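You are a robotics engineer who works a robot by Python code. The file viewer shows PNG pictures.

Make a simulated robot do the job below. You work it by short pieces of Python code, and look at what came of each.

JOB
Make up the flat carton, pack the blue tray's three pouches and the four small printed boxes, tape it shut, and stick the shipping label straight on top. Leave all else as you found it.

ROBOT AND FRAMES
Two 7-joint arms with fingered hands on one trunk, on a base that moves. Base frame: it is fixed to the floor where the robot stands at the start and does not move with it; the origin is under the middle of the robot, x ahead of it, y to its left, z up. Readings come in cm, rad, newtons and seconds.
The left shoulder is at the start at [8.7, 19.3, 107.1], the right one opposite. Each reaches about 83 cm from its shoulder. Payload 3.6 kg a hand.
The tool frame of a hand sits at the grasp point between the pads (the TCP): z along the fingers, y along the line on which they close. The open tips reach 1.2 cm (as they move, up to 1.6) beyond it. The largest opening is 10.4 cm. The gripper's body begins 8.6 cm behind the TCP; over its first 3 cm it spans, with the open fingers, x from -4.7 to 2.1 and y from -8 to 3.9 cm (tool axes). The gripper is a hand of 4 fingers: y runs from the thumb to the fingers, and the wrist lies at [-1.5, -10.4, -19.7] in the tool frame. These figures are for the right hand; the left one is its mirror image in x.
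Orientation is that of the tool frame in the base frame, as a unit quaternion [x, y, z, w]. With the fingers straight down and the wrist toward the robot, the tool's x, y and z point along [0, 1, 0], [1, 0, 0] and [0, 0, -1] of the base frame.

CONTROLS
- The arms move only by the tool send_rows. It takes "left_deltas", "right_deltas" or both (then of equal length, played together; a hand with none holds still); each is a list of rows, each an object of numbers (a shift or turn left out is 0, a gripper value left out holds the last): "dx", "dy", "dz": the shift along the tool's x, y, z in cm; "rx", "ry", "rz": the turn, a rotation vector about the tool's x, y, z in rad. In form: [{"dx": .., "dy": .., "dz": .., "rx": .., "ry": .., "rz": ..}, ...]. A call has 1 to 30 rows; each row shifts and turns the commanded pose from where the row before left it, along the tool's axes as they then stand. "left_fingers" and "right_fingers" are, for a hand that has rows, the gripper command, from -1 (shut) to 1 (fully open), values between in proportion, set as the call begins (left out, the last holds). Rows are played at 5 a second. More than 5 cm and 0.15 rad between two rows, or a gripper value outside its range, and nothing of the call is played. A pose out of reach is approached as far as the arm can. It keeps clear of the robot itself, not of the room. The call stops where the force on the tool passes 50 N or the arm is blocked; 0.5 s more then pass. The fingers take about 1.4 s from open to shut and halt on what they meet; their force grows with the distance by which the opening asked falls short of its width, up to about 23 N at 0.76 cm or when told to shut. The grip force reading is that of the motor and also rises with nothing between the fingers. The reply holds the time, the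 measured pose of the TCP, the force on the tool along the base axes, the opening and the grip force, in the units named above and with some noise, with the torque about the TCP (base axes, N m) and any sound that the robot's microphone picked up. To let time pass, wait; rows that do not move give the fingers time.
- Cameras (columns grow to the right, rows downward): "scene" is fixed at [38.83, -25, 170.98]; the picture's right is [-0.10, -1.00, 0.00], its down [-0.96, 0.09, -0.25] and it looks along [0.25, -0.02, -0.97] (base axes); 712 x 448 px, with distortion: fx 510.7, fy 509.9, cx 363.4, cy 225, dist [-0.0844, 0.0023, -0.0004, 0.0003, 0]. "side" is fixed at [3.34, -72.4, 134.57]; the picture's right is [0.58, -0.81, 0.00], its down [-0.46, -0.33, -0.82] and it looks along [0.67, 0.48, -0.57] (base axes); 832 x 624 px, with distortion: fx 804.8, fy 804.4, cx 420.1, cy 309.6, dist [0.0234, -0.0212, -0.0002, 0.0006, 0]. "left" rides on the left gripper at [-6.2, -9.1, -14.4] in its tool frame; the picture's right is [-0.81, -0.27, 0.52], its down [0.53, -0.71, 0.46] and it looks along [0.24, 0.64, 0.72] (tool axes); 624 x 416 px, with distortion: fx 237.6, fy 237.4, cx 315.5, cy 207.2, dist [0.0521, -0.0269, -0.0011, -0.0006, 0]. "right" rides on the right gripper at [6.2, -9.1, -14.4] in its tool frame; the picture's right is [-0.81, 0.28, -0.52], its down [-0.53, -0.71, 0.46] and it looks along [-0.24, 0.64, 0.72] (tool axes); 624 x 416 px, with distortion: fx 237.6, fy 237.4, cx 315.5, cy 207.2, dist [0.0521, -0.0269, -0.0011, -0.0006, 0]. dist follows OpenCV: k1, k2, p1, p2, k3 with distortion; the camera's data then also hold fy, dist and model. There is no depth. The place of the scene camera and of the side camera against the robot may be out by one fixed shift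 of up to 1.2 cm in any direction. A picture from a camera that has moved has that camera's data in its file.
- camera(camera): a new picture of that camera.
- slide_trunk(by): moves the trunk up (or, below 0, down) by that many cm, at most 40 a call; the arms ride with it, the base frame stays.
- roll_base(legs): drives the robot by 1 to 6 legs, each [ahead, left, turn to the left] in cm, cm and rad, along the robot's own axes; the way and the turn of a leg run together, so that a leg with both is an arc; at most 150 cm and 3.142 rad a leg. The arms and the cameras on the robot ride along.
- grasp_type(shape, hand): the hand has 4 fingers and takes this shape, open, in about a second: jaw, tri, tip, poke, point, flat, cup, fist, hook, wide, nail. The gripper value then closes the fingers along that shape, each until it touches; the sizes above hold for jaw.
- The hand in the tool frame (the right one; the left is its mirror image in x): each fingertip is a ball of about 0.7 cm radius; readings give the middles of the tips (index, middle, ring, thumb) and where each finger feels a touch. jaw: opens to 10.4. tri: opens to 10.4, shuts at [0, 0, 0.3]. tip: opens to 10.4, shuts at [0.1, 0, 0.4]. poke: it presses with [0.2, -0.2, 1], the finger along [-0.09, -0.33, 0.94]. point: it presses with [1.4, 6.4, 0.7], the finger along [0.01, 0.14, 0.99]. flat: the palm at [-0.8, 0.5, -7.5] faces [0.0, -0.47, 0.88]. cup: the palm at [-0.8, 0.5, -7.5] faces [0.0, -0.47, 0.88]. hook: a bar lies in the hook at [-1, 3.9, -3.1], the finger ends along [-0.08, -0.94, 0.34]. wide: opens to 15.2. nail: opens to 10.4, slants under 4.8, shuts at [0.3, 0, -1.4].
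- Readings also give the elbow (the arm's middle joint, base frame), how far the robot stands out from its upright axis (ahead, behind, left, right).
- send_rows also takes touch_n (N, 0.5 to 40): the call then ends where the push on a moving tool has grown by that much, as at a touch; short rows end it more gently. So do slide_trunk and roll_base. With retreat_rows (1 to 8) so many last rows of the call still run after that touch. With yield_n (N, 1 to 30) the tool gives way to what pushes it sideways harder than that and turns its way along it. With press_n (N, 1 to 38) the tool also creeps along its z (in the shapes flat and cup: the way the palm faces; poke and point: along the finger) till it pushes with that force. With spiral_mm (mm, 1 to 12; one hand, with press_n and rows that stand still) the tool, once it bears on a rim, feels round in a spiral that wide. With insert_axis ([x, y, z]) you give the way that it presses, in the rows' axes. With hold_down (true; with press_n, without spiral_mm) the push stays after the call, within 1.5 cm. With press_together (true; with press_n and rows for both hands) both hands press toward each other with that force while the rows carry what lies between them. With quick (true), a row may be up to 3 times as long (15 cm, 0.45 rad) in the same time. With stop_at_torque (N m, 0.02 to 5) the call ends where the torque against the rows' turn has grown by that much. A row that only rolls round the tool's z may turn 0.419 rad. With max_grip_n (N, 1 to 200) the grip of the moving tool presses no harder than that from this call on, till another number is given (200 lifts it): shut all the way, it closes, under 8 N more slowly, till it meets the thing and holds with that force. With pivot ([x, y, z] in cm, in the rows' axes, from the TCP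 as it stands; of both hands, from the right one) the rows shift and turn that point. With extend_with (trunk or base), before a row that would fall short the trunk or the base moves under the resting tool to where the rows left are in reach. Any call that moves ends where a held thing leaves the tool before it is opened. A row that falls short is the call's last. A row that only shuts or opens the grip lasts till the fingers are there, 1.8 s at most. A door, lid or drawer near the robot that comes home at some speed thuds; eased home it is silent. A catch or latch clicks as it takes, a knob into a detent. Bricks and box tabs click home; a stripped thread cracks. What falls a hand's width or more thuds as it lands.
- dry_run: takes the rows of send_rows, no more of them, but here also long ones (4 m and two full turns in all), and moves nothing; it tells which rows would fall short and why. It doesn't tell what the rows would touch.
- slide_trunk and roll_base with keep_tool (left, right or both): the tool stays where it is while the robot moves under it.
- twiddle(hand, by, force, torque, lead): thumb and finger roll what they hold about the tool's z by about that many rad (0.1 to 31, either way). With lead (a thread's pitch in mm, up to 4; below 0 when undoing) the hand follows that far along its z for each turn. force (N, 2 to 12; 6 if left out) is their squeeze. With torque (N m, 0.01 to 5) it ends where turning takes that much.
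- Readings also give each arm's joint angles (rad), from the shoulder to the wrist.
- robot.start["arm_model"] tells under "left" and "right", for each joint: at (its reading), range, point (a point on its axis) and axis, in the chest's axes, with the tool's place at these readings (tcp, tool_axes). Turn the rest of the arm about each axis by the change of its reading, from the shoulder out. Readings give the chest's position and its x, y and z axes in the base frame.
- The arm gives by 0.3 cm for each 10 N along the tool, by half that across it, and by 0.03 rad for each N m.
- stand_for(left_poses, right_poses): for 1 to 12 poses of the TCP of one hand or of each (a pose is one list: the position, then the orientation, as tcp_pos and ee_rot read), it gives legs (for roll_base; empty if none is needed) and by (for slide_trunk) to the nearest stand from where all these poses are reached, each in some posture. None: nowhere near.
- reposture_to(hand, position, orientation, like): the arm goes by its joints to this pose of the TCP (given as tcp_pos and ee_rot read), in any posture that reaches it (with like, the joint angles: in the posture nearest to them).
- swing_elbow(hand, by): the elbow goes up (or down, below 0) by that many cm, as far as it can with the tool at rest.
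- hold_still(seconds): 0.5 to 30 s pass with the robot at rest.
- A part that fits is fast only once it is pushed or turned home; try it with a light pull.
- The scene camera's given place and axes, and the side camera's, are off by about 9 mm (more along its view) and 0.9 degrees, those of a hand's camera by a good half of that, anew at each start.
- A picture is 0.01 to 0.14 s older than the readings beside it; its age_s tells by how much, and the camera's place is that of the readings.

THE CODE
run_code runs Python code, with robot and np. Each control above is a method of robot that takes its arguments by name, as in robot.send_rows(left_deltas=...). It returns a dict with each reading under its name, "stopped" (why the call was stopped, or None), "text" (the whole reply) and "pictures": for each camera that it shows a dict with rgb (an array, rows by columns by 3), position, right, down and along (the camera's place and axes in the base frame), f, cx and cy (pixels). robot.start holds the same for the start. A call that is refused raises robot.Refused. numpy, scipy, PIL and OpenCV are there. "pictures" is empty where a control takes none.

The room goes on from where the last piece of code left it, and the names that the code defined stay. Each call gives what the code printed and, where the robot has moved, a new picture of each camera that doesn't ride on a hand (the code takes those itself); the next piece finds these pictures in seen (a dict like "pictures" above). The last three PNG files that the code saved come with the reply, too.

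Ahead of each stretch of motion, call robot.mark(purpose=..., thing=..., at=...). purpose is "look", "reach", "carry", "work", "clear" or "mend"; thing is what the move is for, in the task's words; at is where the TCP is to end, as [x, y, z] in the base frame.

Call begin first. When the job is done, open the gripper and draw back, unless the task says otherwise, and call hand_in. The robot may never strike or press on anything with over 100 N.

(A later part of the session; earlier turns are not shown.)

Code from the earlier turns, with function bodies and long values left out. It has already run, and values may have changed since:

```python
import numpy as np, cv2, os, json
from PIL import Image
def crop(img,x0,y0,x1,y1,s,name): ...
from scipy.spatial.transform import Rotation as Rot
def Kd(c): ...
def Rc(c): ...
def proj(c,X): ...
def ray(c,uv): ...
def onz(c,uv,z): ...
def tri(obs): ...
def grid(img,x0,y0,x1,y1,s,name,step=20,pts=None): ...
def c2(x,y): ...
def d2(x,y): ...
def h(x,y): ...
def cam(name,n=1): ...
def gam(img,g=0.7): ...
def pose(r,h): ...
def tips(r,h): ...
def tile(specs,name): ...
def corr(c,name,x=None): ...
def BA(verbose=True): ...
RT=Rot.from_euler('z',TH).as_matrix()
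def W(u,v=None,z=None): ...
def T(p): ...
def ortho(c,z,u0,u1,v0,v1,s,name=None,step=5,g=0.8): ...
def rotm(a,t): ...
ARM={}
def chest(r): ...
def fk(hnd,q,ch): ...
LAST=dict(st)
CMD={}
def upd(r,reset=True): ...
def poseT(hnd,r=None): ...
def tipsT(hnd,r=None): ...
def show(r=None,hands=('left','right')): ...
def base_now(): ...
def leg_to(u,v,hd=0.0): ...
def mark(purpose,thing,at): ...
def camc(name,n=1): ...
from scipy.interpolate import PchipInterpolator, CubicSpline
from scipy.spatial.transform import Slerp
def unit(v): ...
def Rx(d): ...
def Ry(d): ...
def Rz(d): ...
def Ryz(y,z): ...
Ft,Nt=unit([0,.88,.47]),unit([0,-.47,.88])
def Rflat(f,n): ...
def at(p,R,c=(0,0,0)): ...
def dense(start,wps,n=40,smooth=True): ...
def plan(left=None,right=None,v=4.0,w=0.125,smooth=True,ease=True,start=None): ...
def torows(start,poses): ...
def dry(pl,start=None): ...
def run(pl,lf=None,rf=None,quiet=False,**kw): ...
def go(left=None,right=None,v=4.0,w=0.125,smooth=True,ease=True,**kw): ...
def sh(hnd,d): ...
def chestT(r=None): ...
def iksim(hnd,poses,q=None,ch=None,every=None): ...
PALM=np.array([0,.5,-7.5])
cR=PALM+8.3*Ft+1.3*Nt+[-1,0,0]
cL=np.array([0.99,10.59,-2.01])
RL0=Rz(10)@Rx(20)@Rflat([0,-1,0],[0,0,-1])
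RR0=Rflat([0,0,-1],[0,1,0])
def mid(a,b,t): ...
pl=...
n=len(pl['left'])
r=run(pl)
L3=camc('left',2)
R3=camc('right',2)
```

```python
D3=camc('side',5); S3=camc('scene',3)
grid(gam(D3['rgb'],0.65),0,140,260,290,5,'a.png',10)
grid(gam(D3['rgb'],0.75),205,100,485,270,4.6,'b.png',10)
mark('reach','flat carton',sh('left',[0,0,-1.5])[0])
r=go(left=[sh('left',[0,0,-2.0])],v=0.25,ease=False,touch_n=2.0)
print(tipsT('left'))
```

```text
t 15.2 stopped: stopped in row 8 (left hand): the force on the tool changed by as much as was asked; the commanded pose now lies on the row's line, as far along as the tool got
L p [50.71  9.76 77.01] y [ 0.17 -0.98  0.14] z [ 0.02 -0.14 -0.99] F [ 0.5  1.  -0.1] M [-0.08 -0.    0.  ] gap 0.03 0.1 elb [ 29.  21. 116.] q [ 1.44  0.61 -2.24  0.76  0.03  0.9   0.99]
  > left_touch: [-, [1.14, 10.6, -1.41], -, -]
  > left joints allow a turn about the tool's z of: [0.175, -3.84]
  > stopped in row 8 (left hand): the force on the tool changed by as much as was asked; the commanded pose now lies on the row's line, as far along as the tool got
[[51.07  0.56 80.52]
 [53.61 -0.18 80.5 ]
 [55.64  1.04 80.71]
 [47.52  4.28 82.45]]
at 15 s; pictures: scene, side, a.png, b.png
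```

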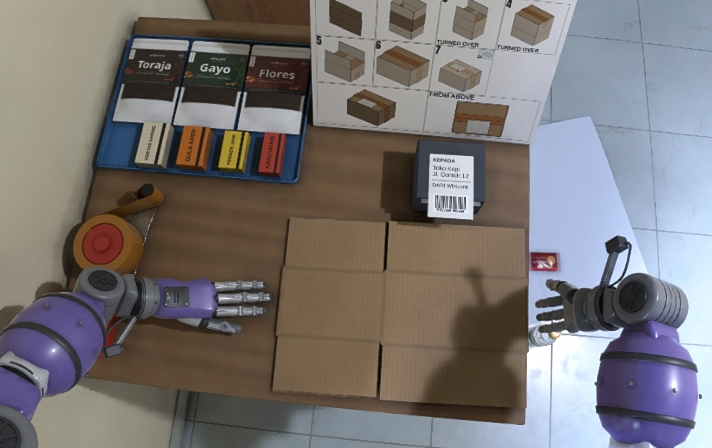

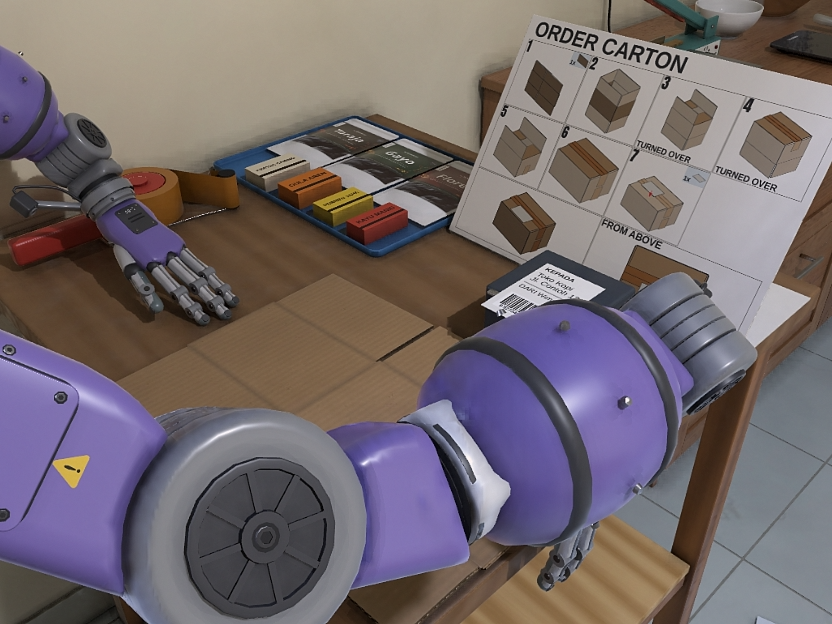

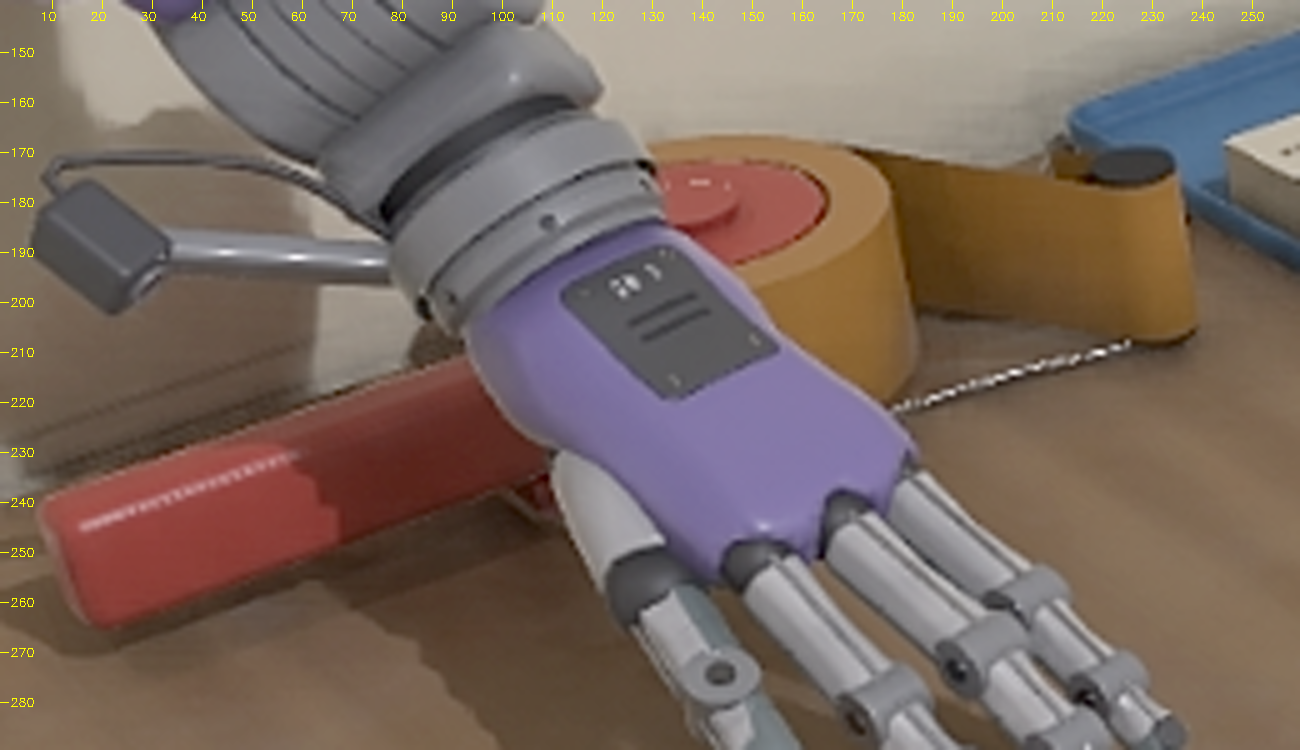

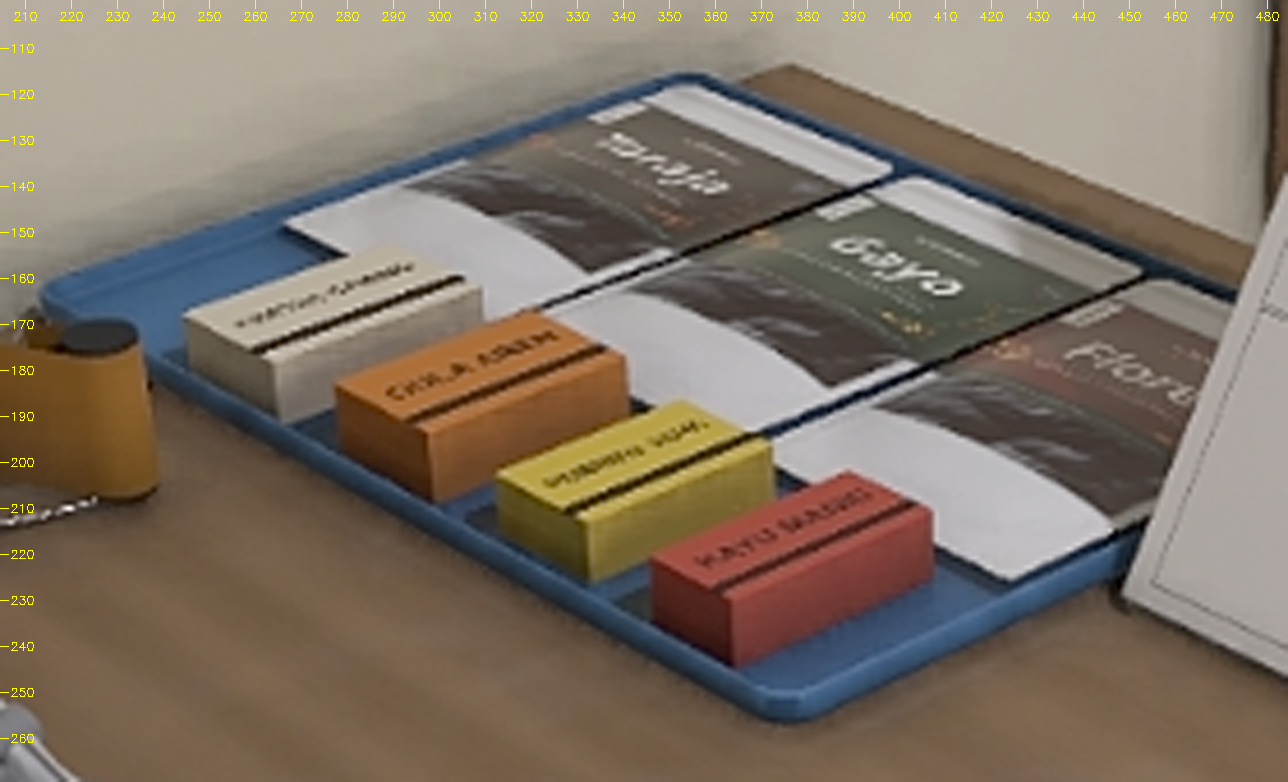

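```python
ZT=79.9
def cpt(hnd,c): return CMD[hnd][0]+CMD[hnd][1]@c
RR1=Rz(-6)@RR0
mark('work','flat carton',sh('left',[0,-3.5,0])[0])
r=go(left=[sh('left',[0,-2.6,0.06])],right=[at([53.5,-47.1,81.0],RR1,cR)],v=0.6,touch_n=4.0)
if not r['stopped']: r=go(left=[sh('left',[0,-1.6,0])],v=0.2,ease=False,touch_n=3.0)
show(); print(tipsT('left'),tipsT('right'))
L4=camc('left',1);R4=camc('right',1)
Image.fromarray(np.hstack([gam(L4['rgb']),gam(R4['rgb'])])).save('a.png')
```

```text
t 16.8 stopped: None
L p [50.76  7.24 77.34] y [ 0.18 -0.97  0.14] z [ 0.02 -0.14 -0.99] F [-0.8  1.   1.1] M [-0.19 -0.01  0.06] gap 0.03 0.1 elb [ 30.  21. 116.] q [ 1.46  0.6  -2.24  0.84  0.02  0.82  1.02]
R p [ 54.89 -41.65  86.21] y [-0.04 -0.47 -0.88] z [ 0.09  0.88 -0.47] F [ 0.3  0.3 -0.6] M [-0.    0.01 -0.01] gap 0.02 0.1 elb [ 24. -49. 107.] q [ 0.89  0.54 -0.23  0.97  1.01 -1.57  1.54]
  > left_touch: [-, [0.86, 11.34, -1.78], -, -]
  > left joints allow a turn about the tool's z of: [0.349, -3.84]
  > right joints allow a turn about the tool's z of: [0.349, -1.92]
t 19.1 stopped: stopped in row 8 (left hand): the force on the tool changed by as much as was asked; the commanded pose now lies on the row's line, as far along as the tool got
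L p [50.73  5.7  77.22] y [ 0.17 -0.97  0.15] z [ 0.03 -0.15 -0.99] F [1.2 0.6 0.7] M [-0.03  0.01 -0.01] gap 0.03 0.0 elb [ 30.  21. 116.] q [ 1.47  0.59 -2.24  0.88  0.01  0.78  1.03]
  > left joints allow a turn about the tool's z of: [0.349, -3.84]
  > stopped in row 8 (left hand): the force on the tool changed by as much as was asked; the commanded pose now lies on the row's line, as far along as the tool got
t 19.1 stopped: stopped in row 8 (left hand): the force on the tool changed by as much as was asked; the commanded pose now lies on the row's line, as far along as the tool got
L p [50.73  5.7  77.22] y [ 0.17 -0.97  0.15] z [ 0.03 -0.15 -0.99] F [1.2 0.6 0.7] M [-0.03  0.01 -0.01] gap 0.03 0.0 elb [ 30.  21. 116.] q [ 1.47  0.59 -2.24  0.88  0.01  0.78  1.03]
R p [ 54.87 -41.66  86.21] y [-0.04 -0.47 -0.88] z [ 0.09  0.88 -0.47] F [-0.4 -0.4 -0.6] M [0.02 0.   0.  ] gap 0.02 0.1 elb [ 24. -49. 107.] q [ 0.88  0.54 -0.24  0.97  1.01 -1.57  1.54]
  > left joints allow a turn about the tool's z of: [0.349, -3.84]
  > stopped in row 8 (left hand): the force on the tool changed by as much as was asked; the commanded pose now lies on the row's line, as far along as the tool got
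[[51.15 -3.35 80.83]
 [53.56 -4.09 80.62]
 [55.66 -2.98 81.  ]
 [47.53  0.25 82.69]] [[ 55.47 -48.2   78.99]
 [ 53.14 -48.21  77.77]
 [ 51.06 -48.13  78.67]
 [ 58.3  -48.82  83.51]]
at 19 s; pictures: scene, side, a.png
```

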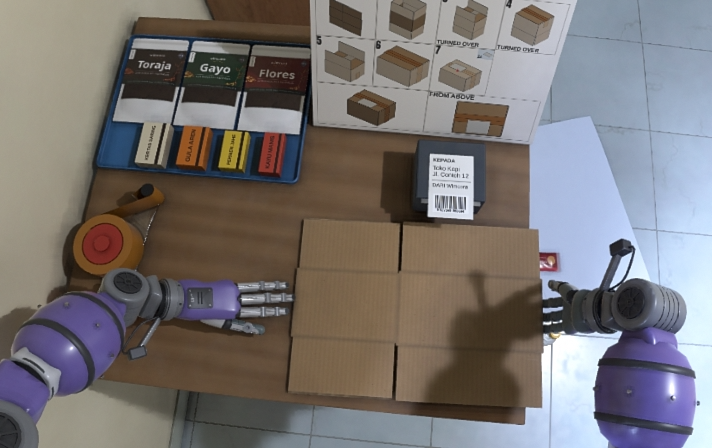

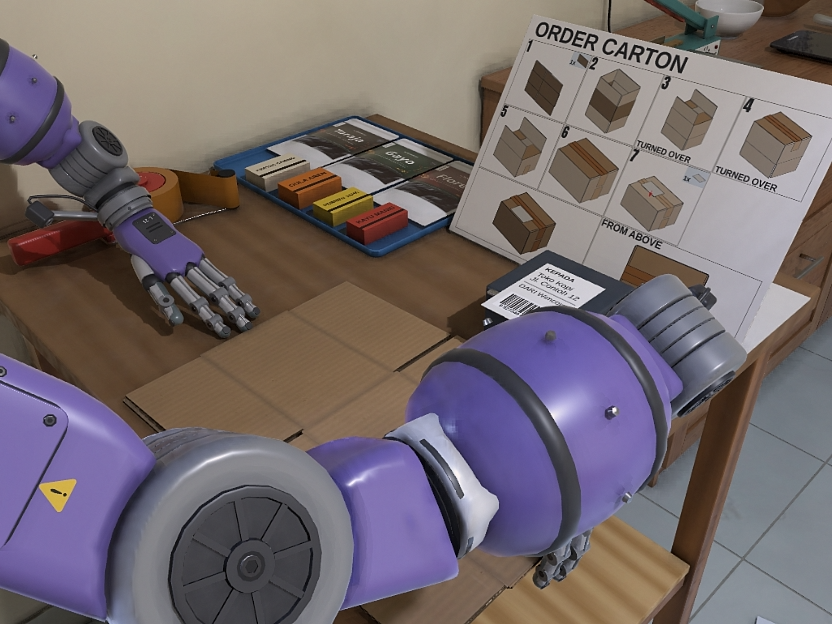

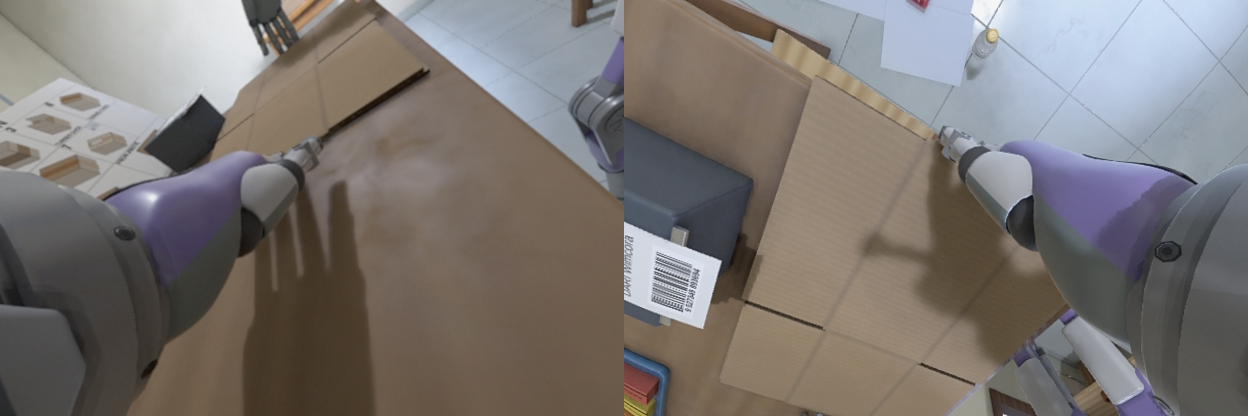

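```python
WW,LL,HH,FL=17.9,25.2,12.3,8.8
C0=cpt('right',cR).copy(); print(C0)
def arc(th,pre=0.3,du=0,tilt=0):
    t=np.radians(th);t0=np.radians(2); d=unit([0,LL+WW*np.cos(t),-WW*np.sin(t)])
    return at(C0+[du,WW*(np.cos(t0)-np.cos(t)),WW*(np.sin(t)-np.sin(t0))]+pre*d,Rx(-tilt)@RR1,cR)
print((Rx(-20)@RR1)@Nt)
mark('work','flat carton',arc(14,du=-5)[0])
r=go(left=[sh('left',[0,0,-0.05]),sh('left',[0,0,-0.05]),sh('left',[0,0,-0.05])],right=[arc(3,0.25),arc(7,0.3),arc(12,0.3)],v=0.8)
S_=camc('scene');L4=camc('left',1);R4=camc('right',1)
Image.fromarray(np.hstack([gam(L4['rgb']),gam(R4['rgb'])])).save('a.png')
```

```text
[ 53.5 -47.1  81. ]
[ 0.1   0.93 -0.34]
t 20.8 stopped: None
L p [50.91  5.8  77.26] y [ 0.17 -0.97  0.15] z [ 0.03 -0.15 -0.99] F [0.2 2.9 2. ] M [-0.29 -0.03  0.06] gap 0.03 0.1 elb [ 30.  21. 116.] q [ 1.47  0.59 -2.24  0.88  0.01  0.78  1.03]
R p [ 54.92 -41.1   89.3 ] y [-0.04 -0.48 -0.88] z [ 0.08  0.87 -0.48] F [-0.1 -1.9 -0.6] M [-0.1  -0.02  0.05] gap 0.02 0.1 elb [ 23. -50. 108.] q [ 0.88  0.56 -0.22  1.09  1.02 -1.65  1.62]
  > left_touch: [-, [0.82, 11.31, -1.85], -, -]
  > right_touch: [[1.12, 8.01, -2.84], -, [-3.31, 8.34, -3.13], -]
  > left joints allow a turn about the tool's z of: [0.349, -3.84]
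  > right joints allow a turn about the tool's z of: [0.524, -2.094]
at 21 s; pictures: scene, side, a.png
```

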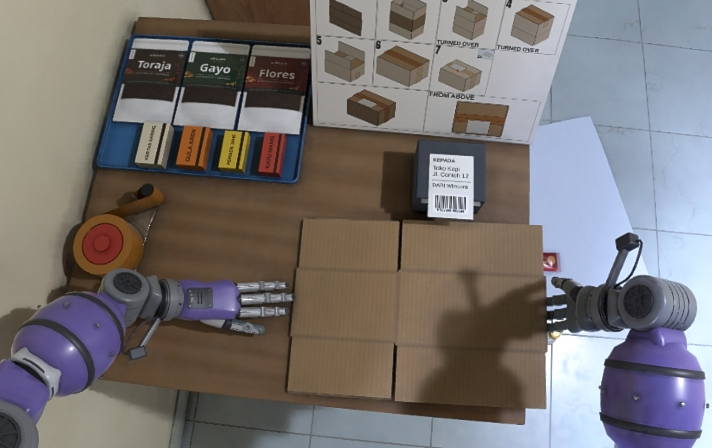

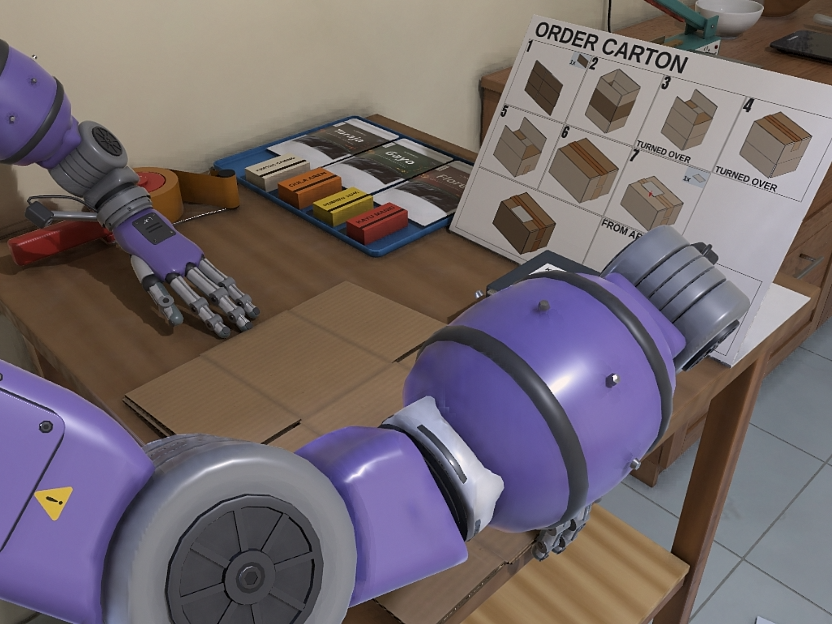

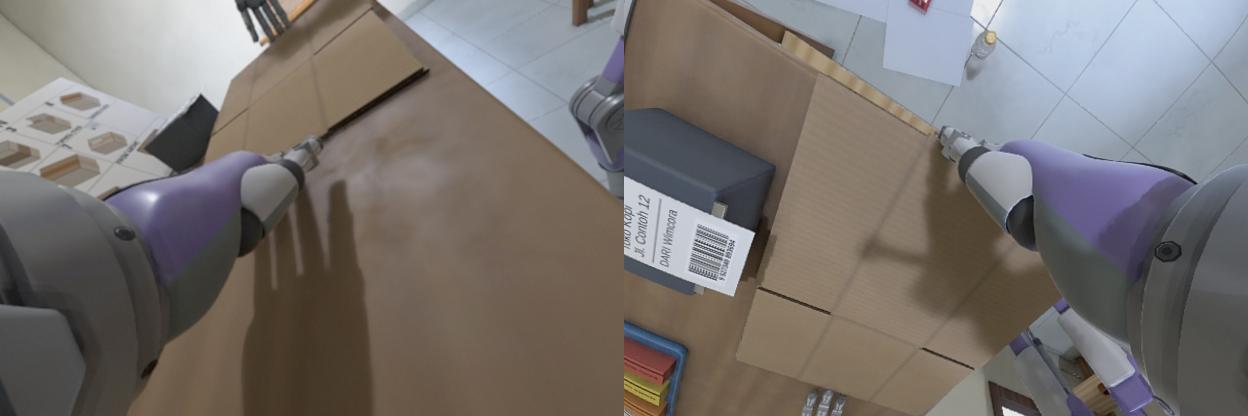

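```python
mark('carry','flat carton',arc(15,du=-5)[0])
r=go(left=[sh('left',[-0.3,0,0.03]),sh('left',[-5,0,0.03])],right=[arc(13,0.55,-0.3),arc(16,0.6,-5)],v=1.0)
L4=camc('left',1);R4=camc('right',1)
Image.fromarray(np.hstack([gam(L4['rgb']),gam(R4['rgb'])])).save('a.png')
S_=camc('scene');ortho(S_,82,28,75,-55,10,12,'b.png');
```

```text
off left [0.26 0.26 0.1 ] 0.009
  off right [-0.24 -0.34 -0.05] 0.016
t 22.7 stopped: None
L p [45.99  5.96 77.3 ] y [ 0.18 -0.97  0.15] z [ 0.03 -0.15 -0.99] F [1.4 5.2 1.7] M [-0.44 -0.01  0.21] gap 0.03 0.1 elb [ 28.  25. 118.] q [ 1.5   0.74 -2.25  1.19 -0.02  0.61  0.99]
R p [ 49.83 -40.75  90.4 ] y [-0.04 -0.48 -0.88] z [ 0.08  0.87 -0.48] F [ 0.1 -5.1  1.5] M [-0.27  0.05  0.18] gap 9.62 0.0 elb [ 19. -52. 106.] q [ 0.67  0.63 -0.13  1.41  1.07 -1.71  1.75]
  > left_touch: [-, [0.8, 11.17, -1.73], -, -]
  > right_touch: [-, -, [-3.37, 8.4, -3.2], -]
  > left joints allow a turn about the tool's z of: [4.363, -4.538]
  > right joints allow a turn about the tool's z of: [1.047, -2.618]
at 23 s; pictures: scene, side, a.png, b.png
```

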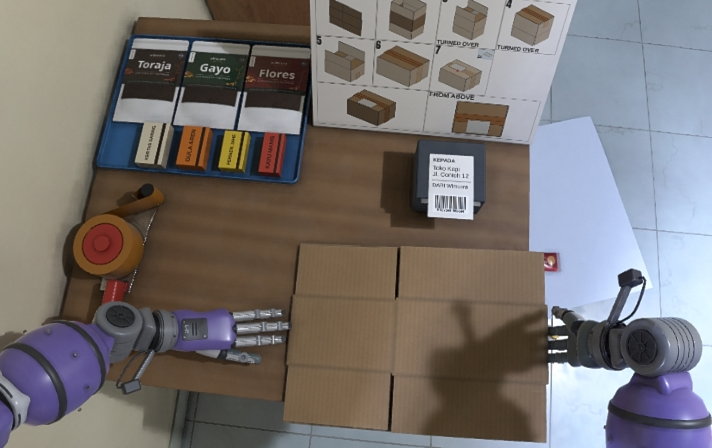

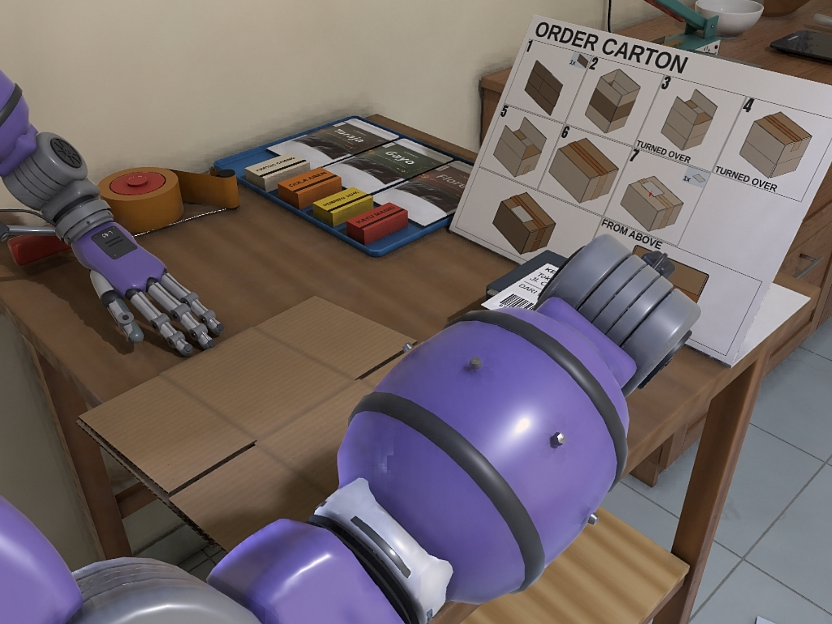

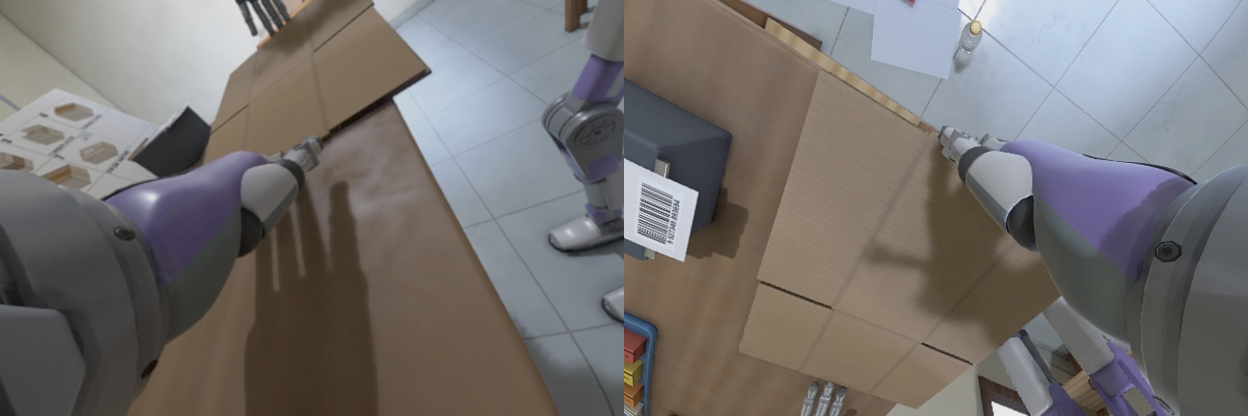

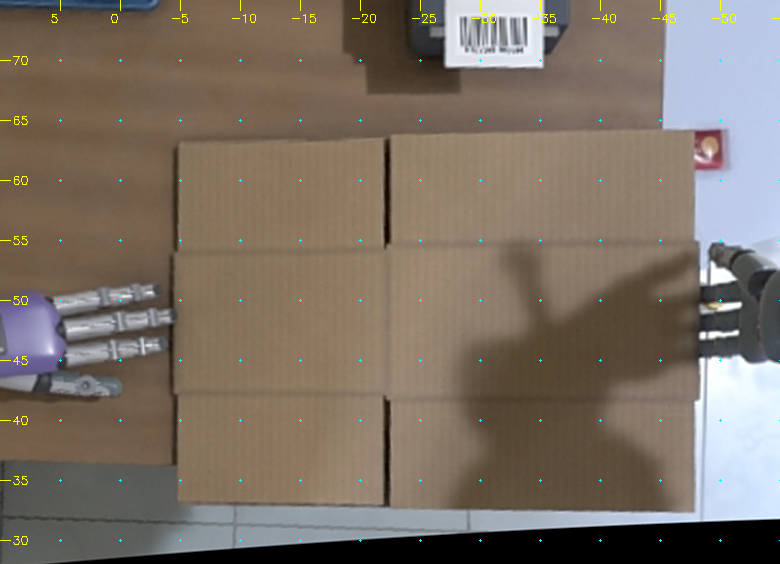

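```python
mark('work','flat carton',arc(90,du=-5,tilt=20)[0])
r=go(right=[arc(20,0.8,-5,1),arc(24,0.9,-5,2)],v=0.5)
show(r,('left',)); print(r['right_fingertips'],r['left_fingertips'])
L4=camc('left',1);R4=camc('right',1)
Image.fromarray(np.hstack([gam(L4['rgb']),gam(R4['rgb'])])).save('a.png')
```

```text
off right [-0.27 -0.57 -0.02] 0.035
t 24.6 stopped: None
R p [ 49.8  -39.65  92.5 ] y [-0.04 -0.52 -0.85] z [ 0.07  0.85 -0.52] F [ -1.4 -11.5   1.5] M [-0.72  0.05  0.37] gap 9.62 0.0 elb [ 19. -51. 106.] q [ 0.69  0.64 -0.15  1.5   1.05 -1.77  1.83]
  > left_touch: [-, [0.87, 10.97, -1.58], -, -]
  > right_touch: [[1.08, 8.42, -2.86], [-1.08, 8.47, -3.11], [-3.34, 8.53, -3.31], -]
  > right joints allow a turn about the tool's z of: [1.222, -2.793]
t 24.6 stopped: None
L p [45.9   6.13 77.35] y [ 0.18 -0.97  0.15] z [ 0.03 -0.15 -0.99] F [0.4 8.5 2.3] M [-0.56 -0.08  0.28] gap 0.03 0.0 elb [ 28.  25. 118.] q [ 1.5   0.75 -2.24  1.19 -0.02  0.61  0.98]
  > left_touch: [-, [0.87, 10.97, -1.58], -, -]
  > right_touch: [[1.08, 8.42, -2.86], [-1.08, 8.47, -3.11], [-3.34, 8.53, -3.31], -]
  > right joints allow a turn about the tool's z of: [1.222, -2.793]
[[1.16, 9.55, -2.55], [-1.06, 10.74, -2.02], [-3.35, 9.9, -2.62], [4.09, 5.61, -4.71]] [[-1.16, 9.45, -2.17], [1.17, 10.46, -1.71], [3.34, 9.87, -2.33], [-4.1, 5.57, -4.69]]
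at 25 s; pictures: scene, side, a.png
```

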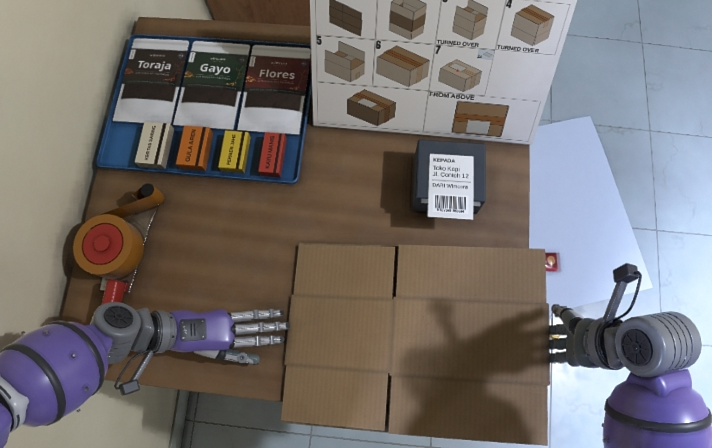

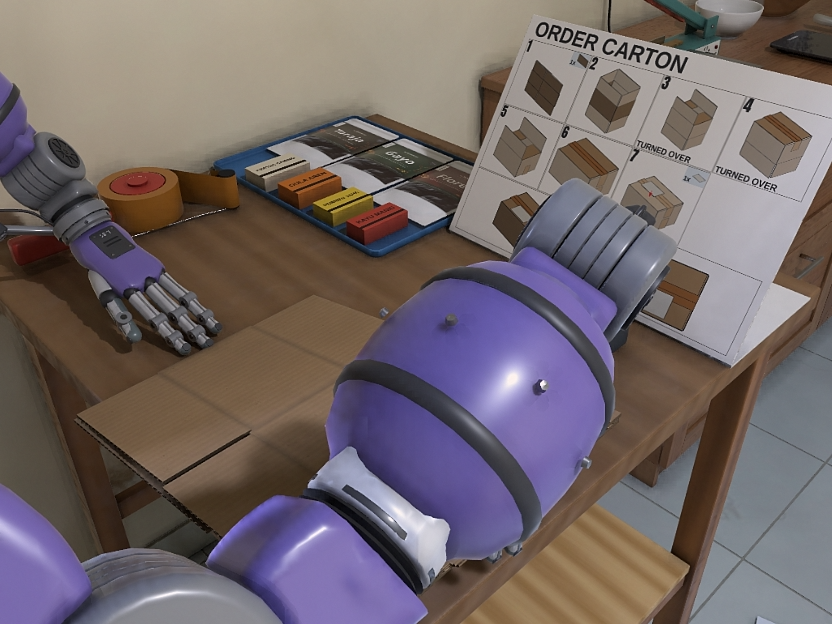

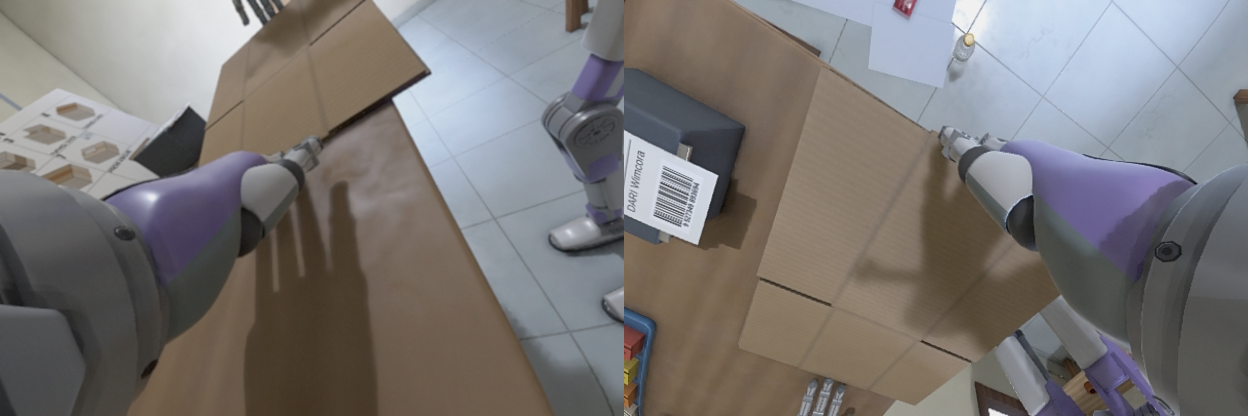

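```python
D5=camc('side',3); L5=camc('left',3)
tile([(gam(D5['rgb'],0.6),60,390,260,560,4,20,None),(gam(L5['rgb'],0.6),290,0,450,170,4,20,None)],'a.png')
```

```text
at 25 s; pictures: a.png
```

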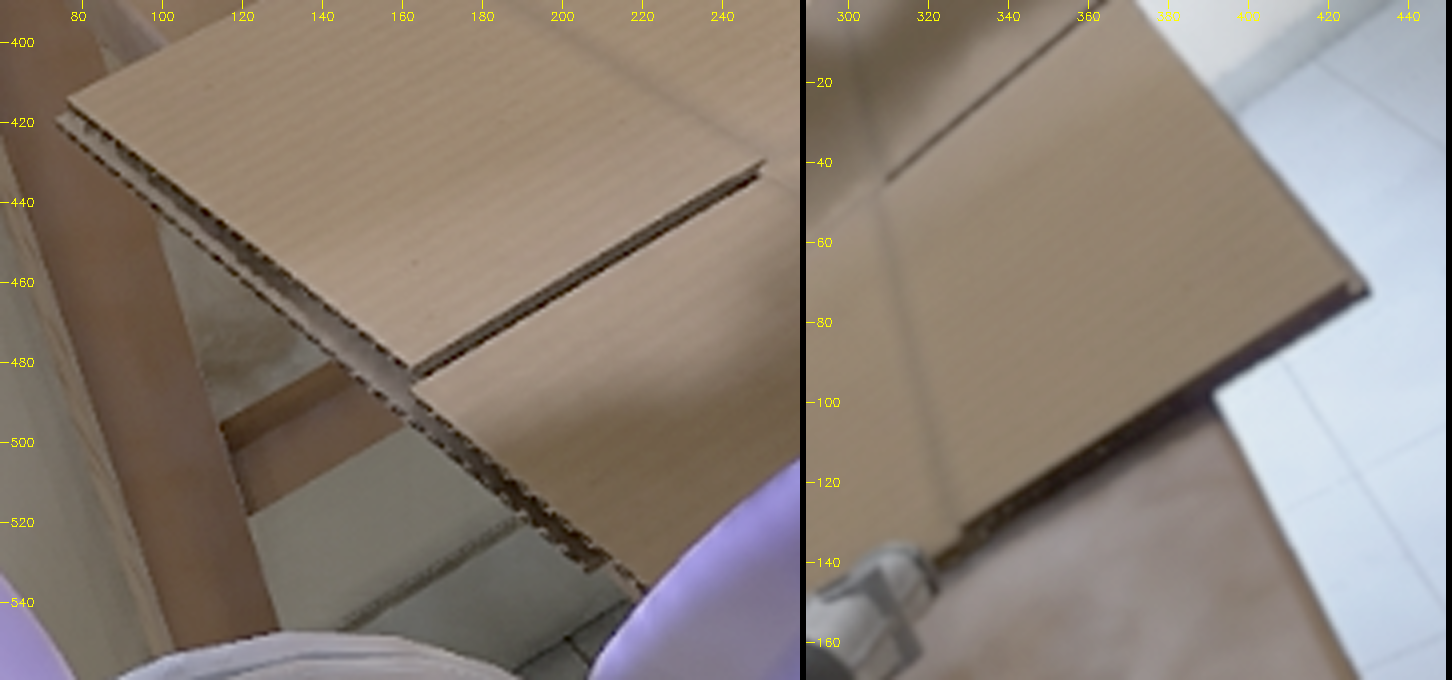

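```python
def brief(r=None):
    r=r or LAST; print('t',r['clock'],'FL',T(r['left_force']).round(1),'FR',T(r['right_force']).round(1),'L',r.get('left_touch'),'R',r.get('right_touch'),r.get('stopped'),[l for l in r['text'].split('\n') if 'sound' in l or 'hear' in l])
for th,pre,tl in((30,0.8,6),(36,0.7,10),(42,0.6,13),(48,0.5,16)):
    r=go(right=[arc(th,pre,-5,tl)],v=0.9,ease=False,quiet=True); brief()
    F=np.linalg.norm(r['right_force'])
    if F>28 or F<7 or r['stopped']: break
print(th,r['right_fingertips'],r['left_fingertips'])
L4=camc('left',1);R4=camc('right',1)
Image.fromarray(np.hstack([gam(L4['rgb']),gam(R4['rgb'])])).save('a.png')
```

```text
off right [-0.35 -0.75  0.01] 0.031
t 25.5 FL [0.9 9.5 1.7] FR [ -1.3 -12.2   2.2] L [None, [0.92, 10.99, -1.65], None, None] R [[1.1, 8.4, -3.06], [-1.08, 8.4, -3.21], [-3.24, 8.47, -3.36], None] None []
  off right [-0.34 -0.41  0.11] 0.025
t 26.4 FL [-1.7  6.   5.7] FR [ 0.2 -6.9  0.6] L [None, [1.09, 10.96, -1.89], None, None] R [None, None, [-3.38, 8.23, -3.02], None] None []
36 [[1.11, 9.75, -2.53], [-1.02, 10.73, -2.04], [-3.2, 9.4, -2.09], [4.09, 5.61, -4.71]] [[-1.22, 9.56, -2.64], [1.06, 10.92, -2.29], [3.34, 9.87, -2.33], [-4.1, 5.57, -4.69]]
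at 26 s; pictures: scene, side, a.png
```

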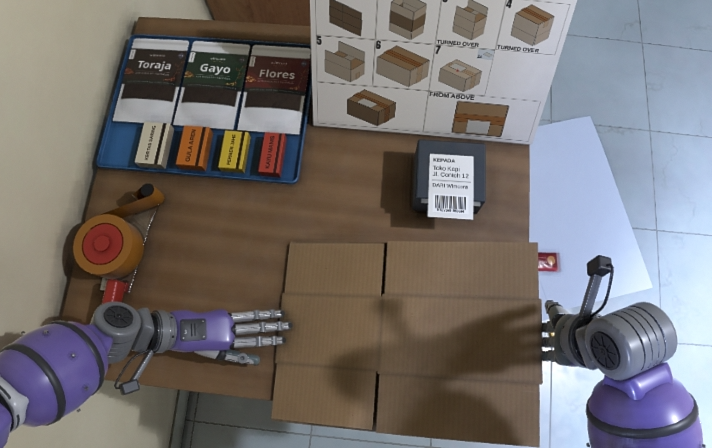

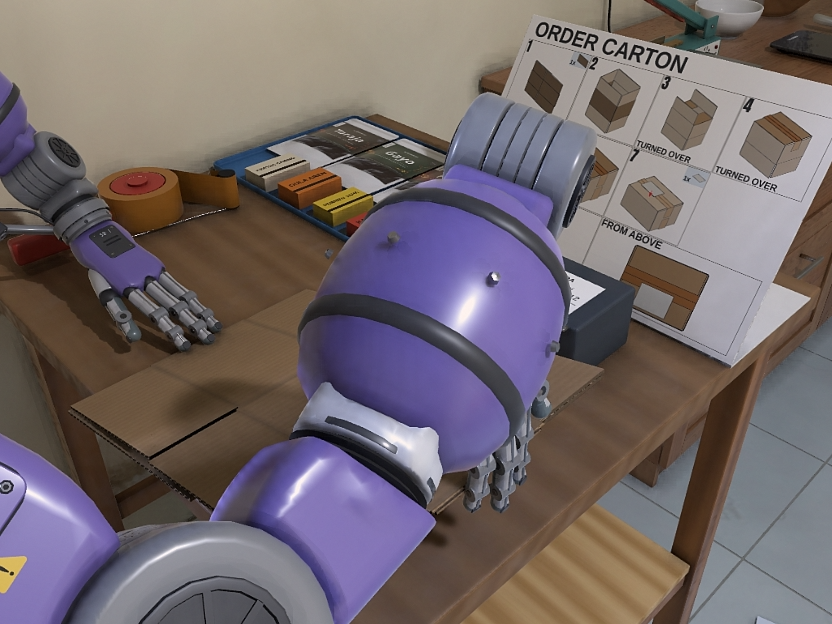

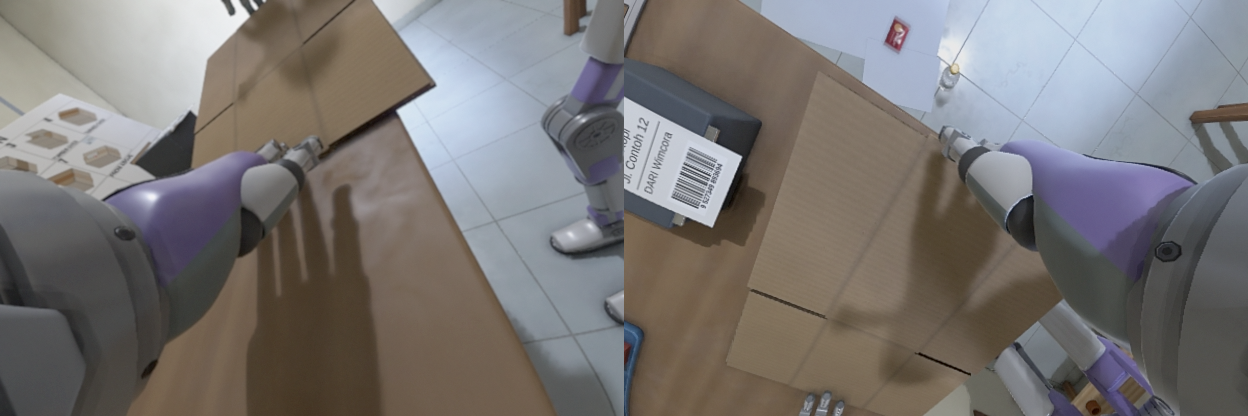

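```python
mark('mend','flat carton',at(C0+[-7.5,0.6,0.2],RR1,cR)[0])
r=go(left=[sh('left',[-1.25,-0.6,0.15]),sh('left',[-2.5,-1.2,0.15])],
     right=[at(C0+[-6.25,2.3,5.0],Rx(-5)@RR1,cR),at(C0+[-7.5,0.8,0.2],RR1,cR)],v=1.5)
S_=camc('scene',2);ortho(S_,80.8,26,70,-55,10,14,'b.png');
```

```text
off left [0.29 0.08 0.29] 0.013
t 28.5 stopped: None
L p [43.51  4.58 77.64] y [ 0.18 -0.97  0.16] z [ 0.03 -0.16 -0.99] F [2.  0.9 5.2] M [-0.44  0.    0.16] gap 9.59 0.1 elb [ 27.  26. 118.] q [ 1.51  0.8  -2.25  1.33 -0.03  0.51  0.97]
R p [ 47.41 -40.82  86.42] y [-0.04 -0.47 -0.88] z [ 0.08  0.88 -0.47] F [0.3 0.5 0. ] M [ 0.03 -0.03 -0.01] gap 0.02 0.0 elb [ 15. -53. 105.] q [ 0.56  0.68 -0.17  1.42  1.13 -1.57  1.72]
  > left_touch: [-, [0.91, 10.61, -1.51], -, -]
  > left joints allow a turn about the tool's z of: [4.363, -3.84]
  > right joints allow a turn about the tool's z of: [1.047, -2.443]
at 28 s; pictures: scene, side, b.png
```

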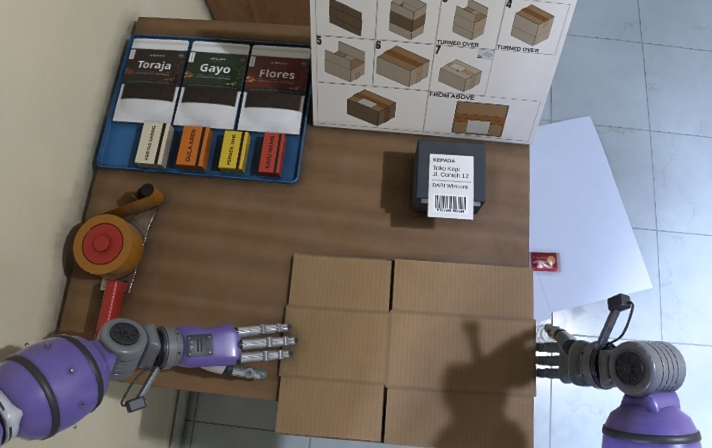

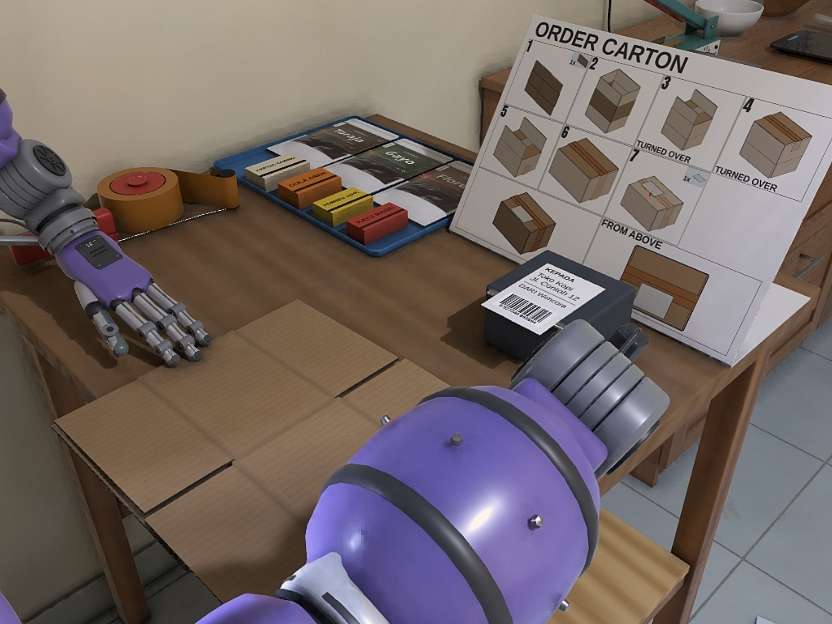

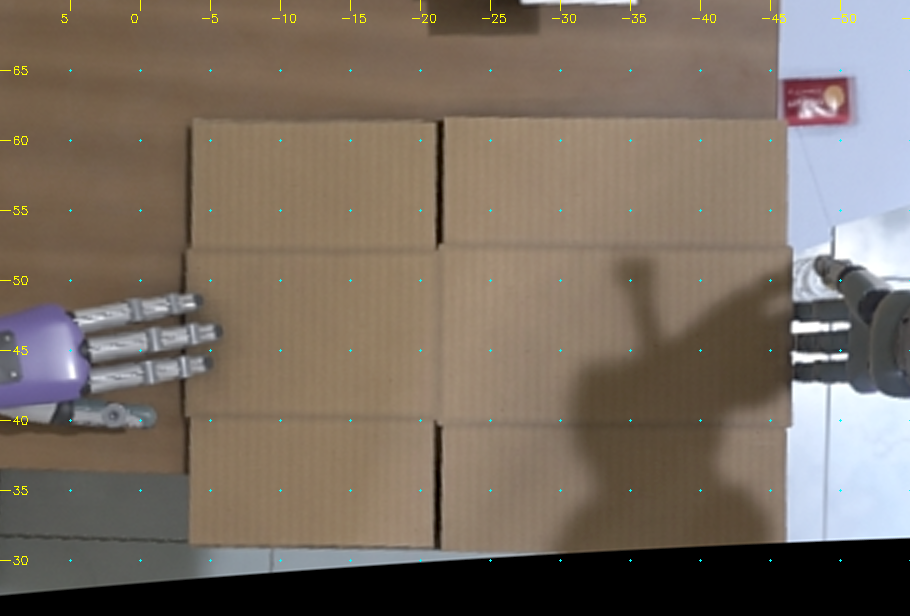

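```python
def chest_at(u,v,hd=0,dz=0):
    b,h0=base_now(); c,Rch=chestT(); Rr=Rz(np.degrees(hd-h0))
    return np.array([u,v,0])+Rr@(c-np.array([b[0],b[1],0]))+[0,0,dz],Rr@Rch
RLp=Ryz([0,0,-1],Rz(-28)@[1,0,0])
def Rpush(th,pitch=30,yaw=0):
    return Rx(-th)@Rz(yaw)@Ry(-pitch)@Ryz([0,0,-1],[1,0,0])
cF=np.array([-0.3,5.9,0.4])
print(Rpush(0)[:,2],Rpush(90)[:,1])
L_a=[(np.array([43,1,86.]),mid(CMD['left'][1],RLp,0.12))]
R_a=[(np.array([42,-45.5,88.]),mid(CMD['right'][1],Rpush(0),0.12))]
pl1=plan(left=L_a,right=R_a)
q={k:iksim(k,pl1[k],every=50)[-1][0] for k in pl1}
stt={k:(pl1[k][-1][0]+[-11.6,0,0],pl1[k][-1][1]) for k in pl1}
pl2=plan(left=[(np.array([26,-8,86.]),mid(stt['left'][1],RLp,0.6)),(np.array([28,-15.5,80.4]),RLp)],right=[at([24,-46,79],mid(stt['right'][1],Rpush(0),0.6),cF),at([29,-40,78.3],Rpush(0),cF)],start=stt)
for k in pl2: iksim(k,pl2[k],q[k],chest_at(-9,-14.2),every=4)
for k in pl2:
    for p,R in pl2[k][::2]: print(k,[(p+R@c).round(0).tolist() for c in ([0,5.9,.4],[0,-5.9,.3])])
```

```text
[0.87 0.   0.5 ] [ 0.5  -0.87 -0.  ]
l 0 [ 1.57  0.81 -2.27  1.42 -0.12  0.44  1.02] err 0.0 elb [ 27.  26. 120.] wr [42. 17. 97.]
l 3 [ 1.89  0.82 -2.45  1.78 -0.54  0.22  1.36] err 0.0 elb [ 28.  27. 127.] wr [ 41.  12. 105.]
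r 0 [ 0.5   0.69 -0.12  1.46  1.15 -1.56  1.74] err 0.0 elb [ 14. -53. 105.] wr [ 43. -54. 105.]
r 3 [ 0.18  0.76  0.14  1.64  1.28 -1.44  1.75] err 0.0 elb [  7. -55. 105.] wr [ 35. -59. 105.]
l 0 [ 1.91  0.81 -2.48  1.82 -0.66  0.17  1.44] err 0.0 elb [ 17.  26. 127.] wr [ 28.  11. 106.]
l 4 [ 1.96  0.65 -2.57  2.08  0.21 -0.33  0.26] err 1.2 elb [ 20.  23. 129.] wr [ 22.   4. 107.]
l 8 [ 1.63  0.7  -2.27  2.21  0.23 -0.82 -0.37] err 0.0 elb [ 18.  24. 121.] wr [ 16.  -1. 105.]
l 12 [ 1.46  0.57 -2.24  2.2  -0.01 -1.12 -0.67] err 0.0 elb [ 19.  20. 116.] wr [ 12.  -4. 102.]
l 16 [ 1.28  0.44 -2.25  1.99 -0.28 -1.21 -0.99] err 0.0 elb [ 18.  16. 111.] wr [ 9. -7. 96.]
l 19 [ 1.18  0.39 -2.23  1.79 -0.45 -1.15 -1.17] err 0.0 elb [ 16.  15. 108.] wr [10. -8. 91.]
r 0 [ 0.13  0.74  0.17  1.66  1.28 -1.41  1.75] err 0.0 elb [ -6. -55. 105.] wr [ 22. -59. 104.]
r 4 [-0.18  0.54  0.41  1.79  1.35 -1.18  1.7 ] err 0.0 elb [-15. -51. 103.] wr [ 13. -59. 100.]
r 8 [-0.3   0.3   0.52  1.79  1.46 -1.    1.54] err 0.0 elb [-20. -44. 102.] wr [  6. -57.  95.]
r 12 [-0.29  0.06  0.58  1.72  1.63 -0.88  1.35] err 0.0 elb [-20. -37. 100.] wr [  2. -53.  90.]
r 16 [-0.25 -0.14  0.53  1.64  1.89 -0.72  1.08] err 0.0 elb [-19. -30.  99.] wr [  1. -45.  85.]
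r 19 [-0.21 -0.2   0.41  1.56  2.24 -0.59  0.77] err 0.0 elb [-18. -28.  99.] wr [  3. -39.  82.]
left [[31.0, -5.0, 86.0], [31.0, 6.0, 86.0]]
left [[28.0, -7.0, 85.0], [31.0, 5.0, 87.0]]
left [[27.0, -8.0, 84.0], [30.0, 3.0, 87.0]]
left [[25.0, -9.0, 83.0], [30.0, 1.0, 88.0]]
left [[24.0, -10.0, 82.0], [29.0, -2.0, 89.0]]
left [[24.0, -11.0, 82.0], [29.0, -4.0, 90.0]]
left [[24.0, -12.0, 81.0], [28.0, -7.0, 91.0]]
left [[25.0, -13.0, 79.0], [28.0, -10.0, 90.0]]
left [[26.0, -14.0, 77.0], [28.0, -13.0, 89.0]]
left [[28.0, -15.0, 75.0], [28.0, -15.0, 87.0]]
right [[30.0, -47.0, 82.0], [30.0, -43.0, 93.0]]
right [[28.0, -47.0, 81.0], [28.0, -44.0, 93.0]]
right [[26.0, -47.0, 81.0], [26.0, -44.0, 92.0]]
right [[25.0, -47.0, 80.0], [24.0, -45.0, 92.0]]
right [[24.0, -47.0, 80.0], [22.0, -45.0, 91.0]]
right [[24.0, -46.0, 79.0], [21.0, -45.0, 91.0]]
right [[24.0, -46.0, 79.0], [21.0, -45.0, 90.0]]
right [[25.0, -45.0, 79.0], [21.0, -45.0, 90.0]]
right [[26.0, -43.0, 78.0], [21.0, -43.0, 89.0]]
right [[28.0, -41.0, 78.0], [23.0, -41.0, 89.0]]
at 28 s; pictures: none, as the robot has not moved
```

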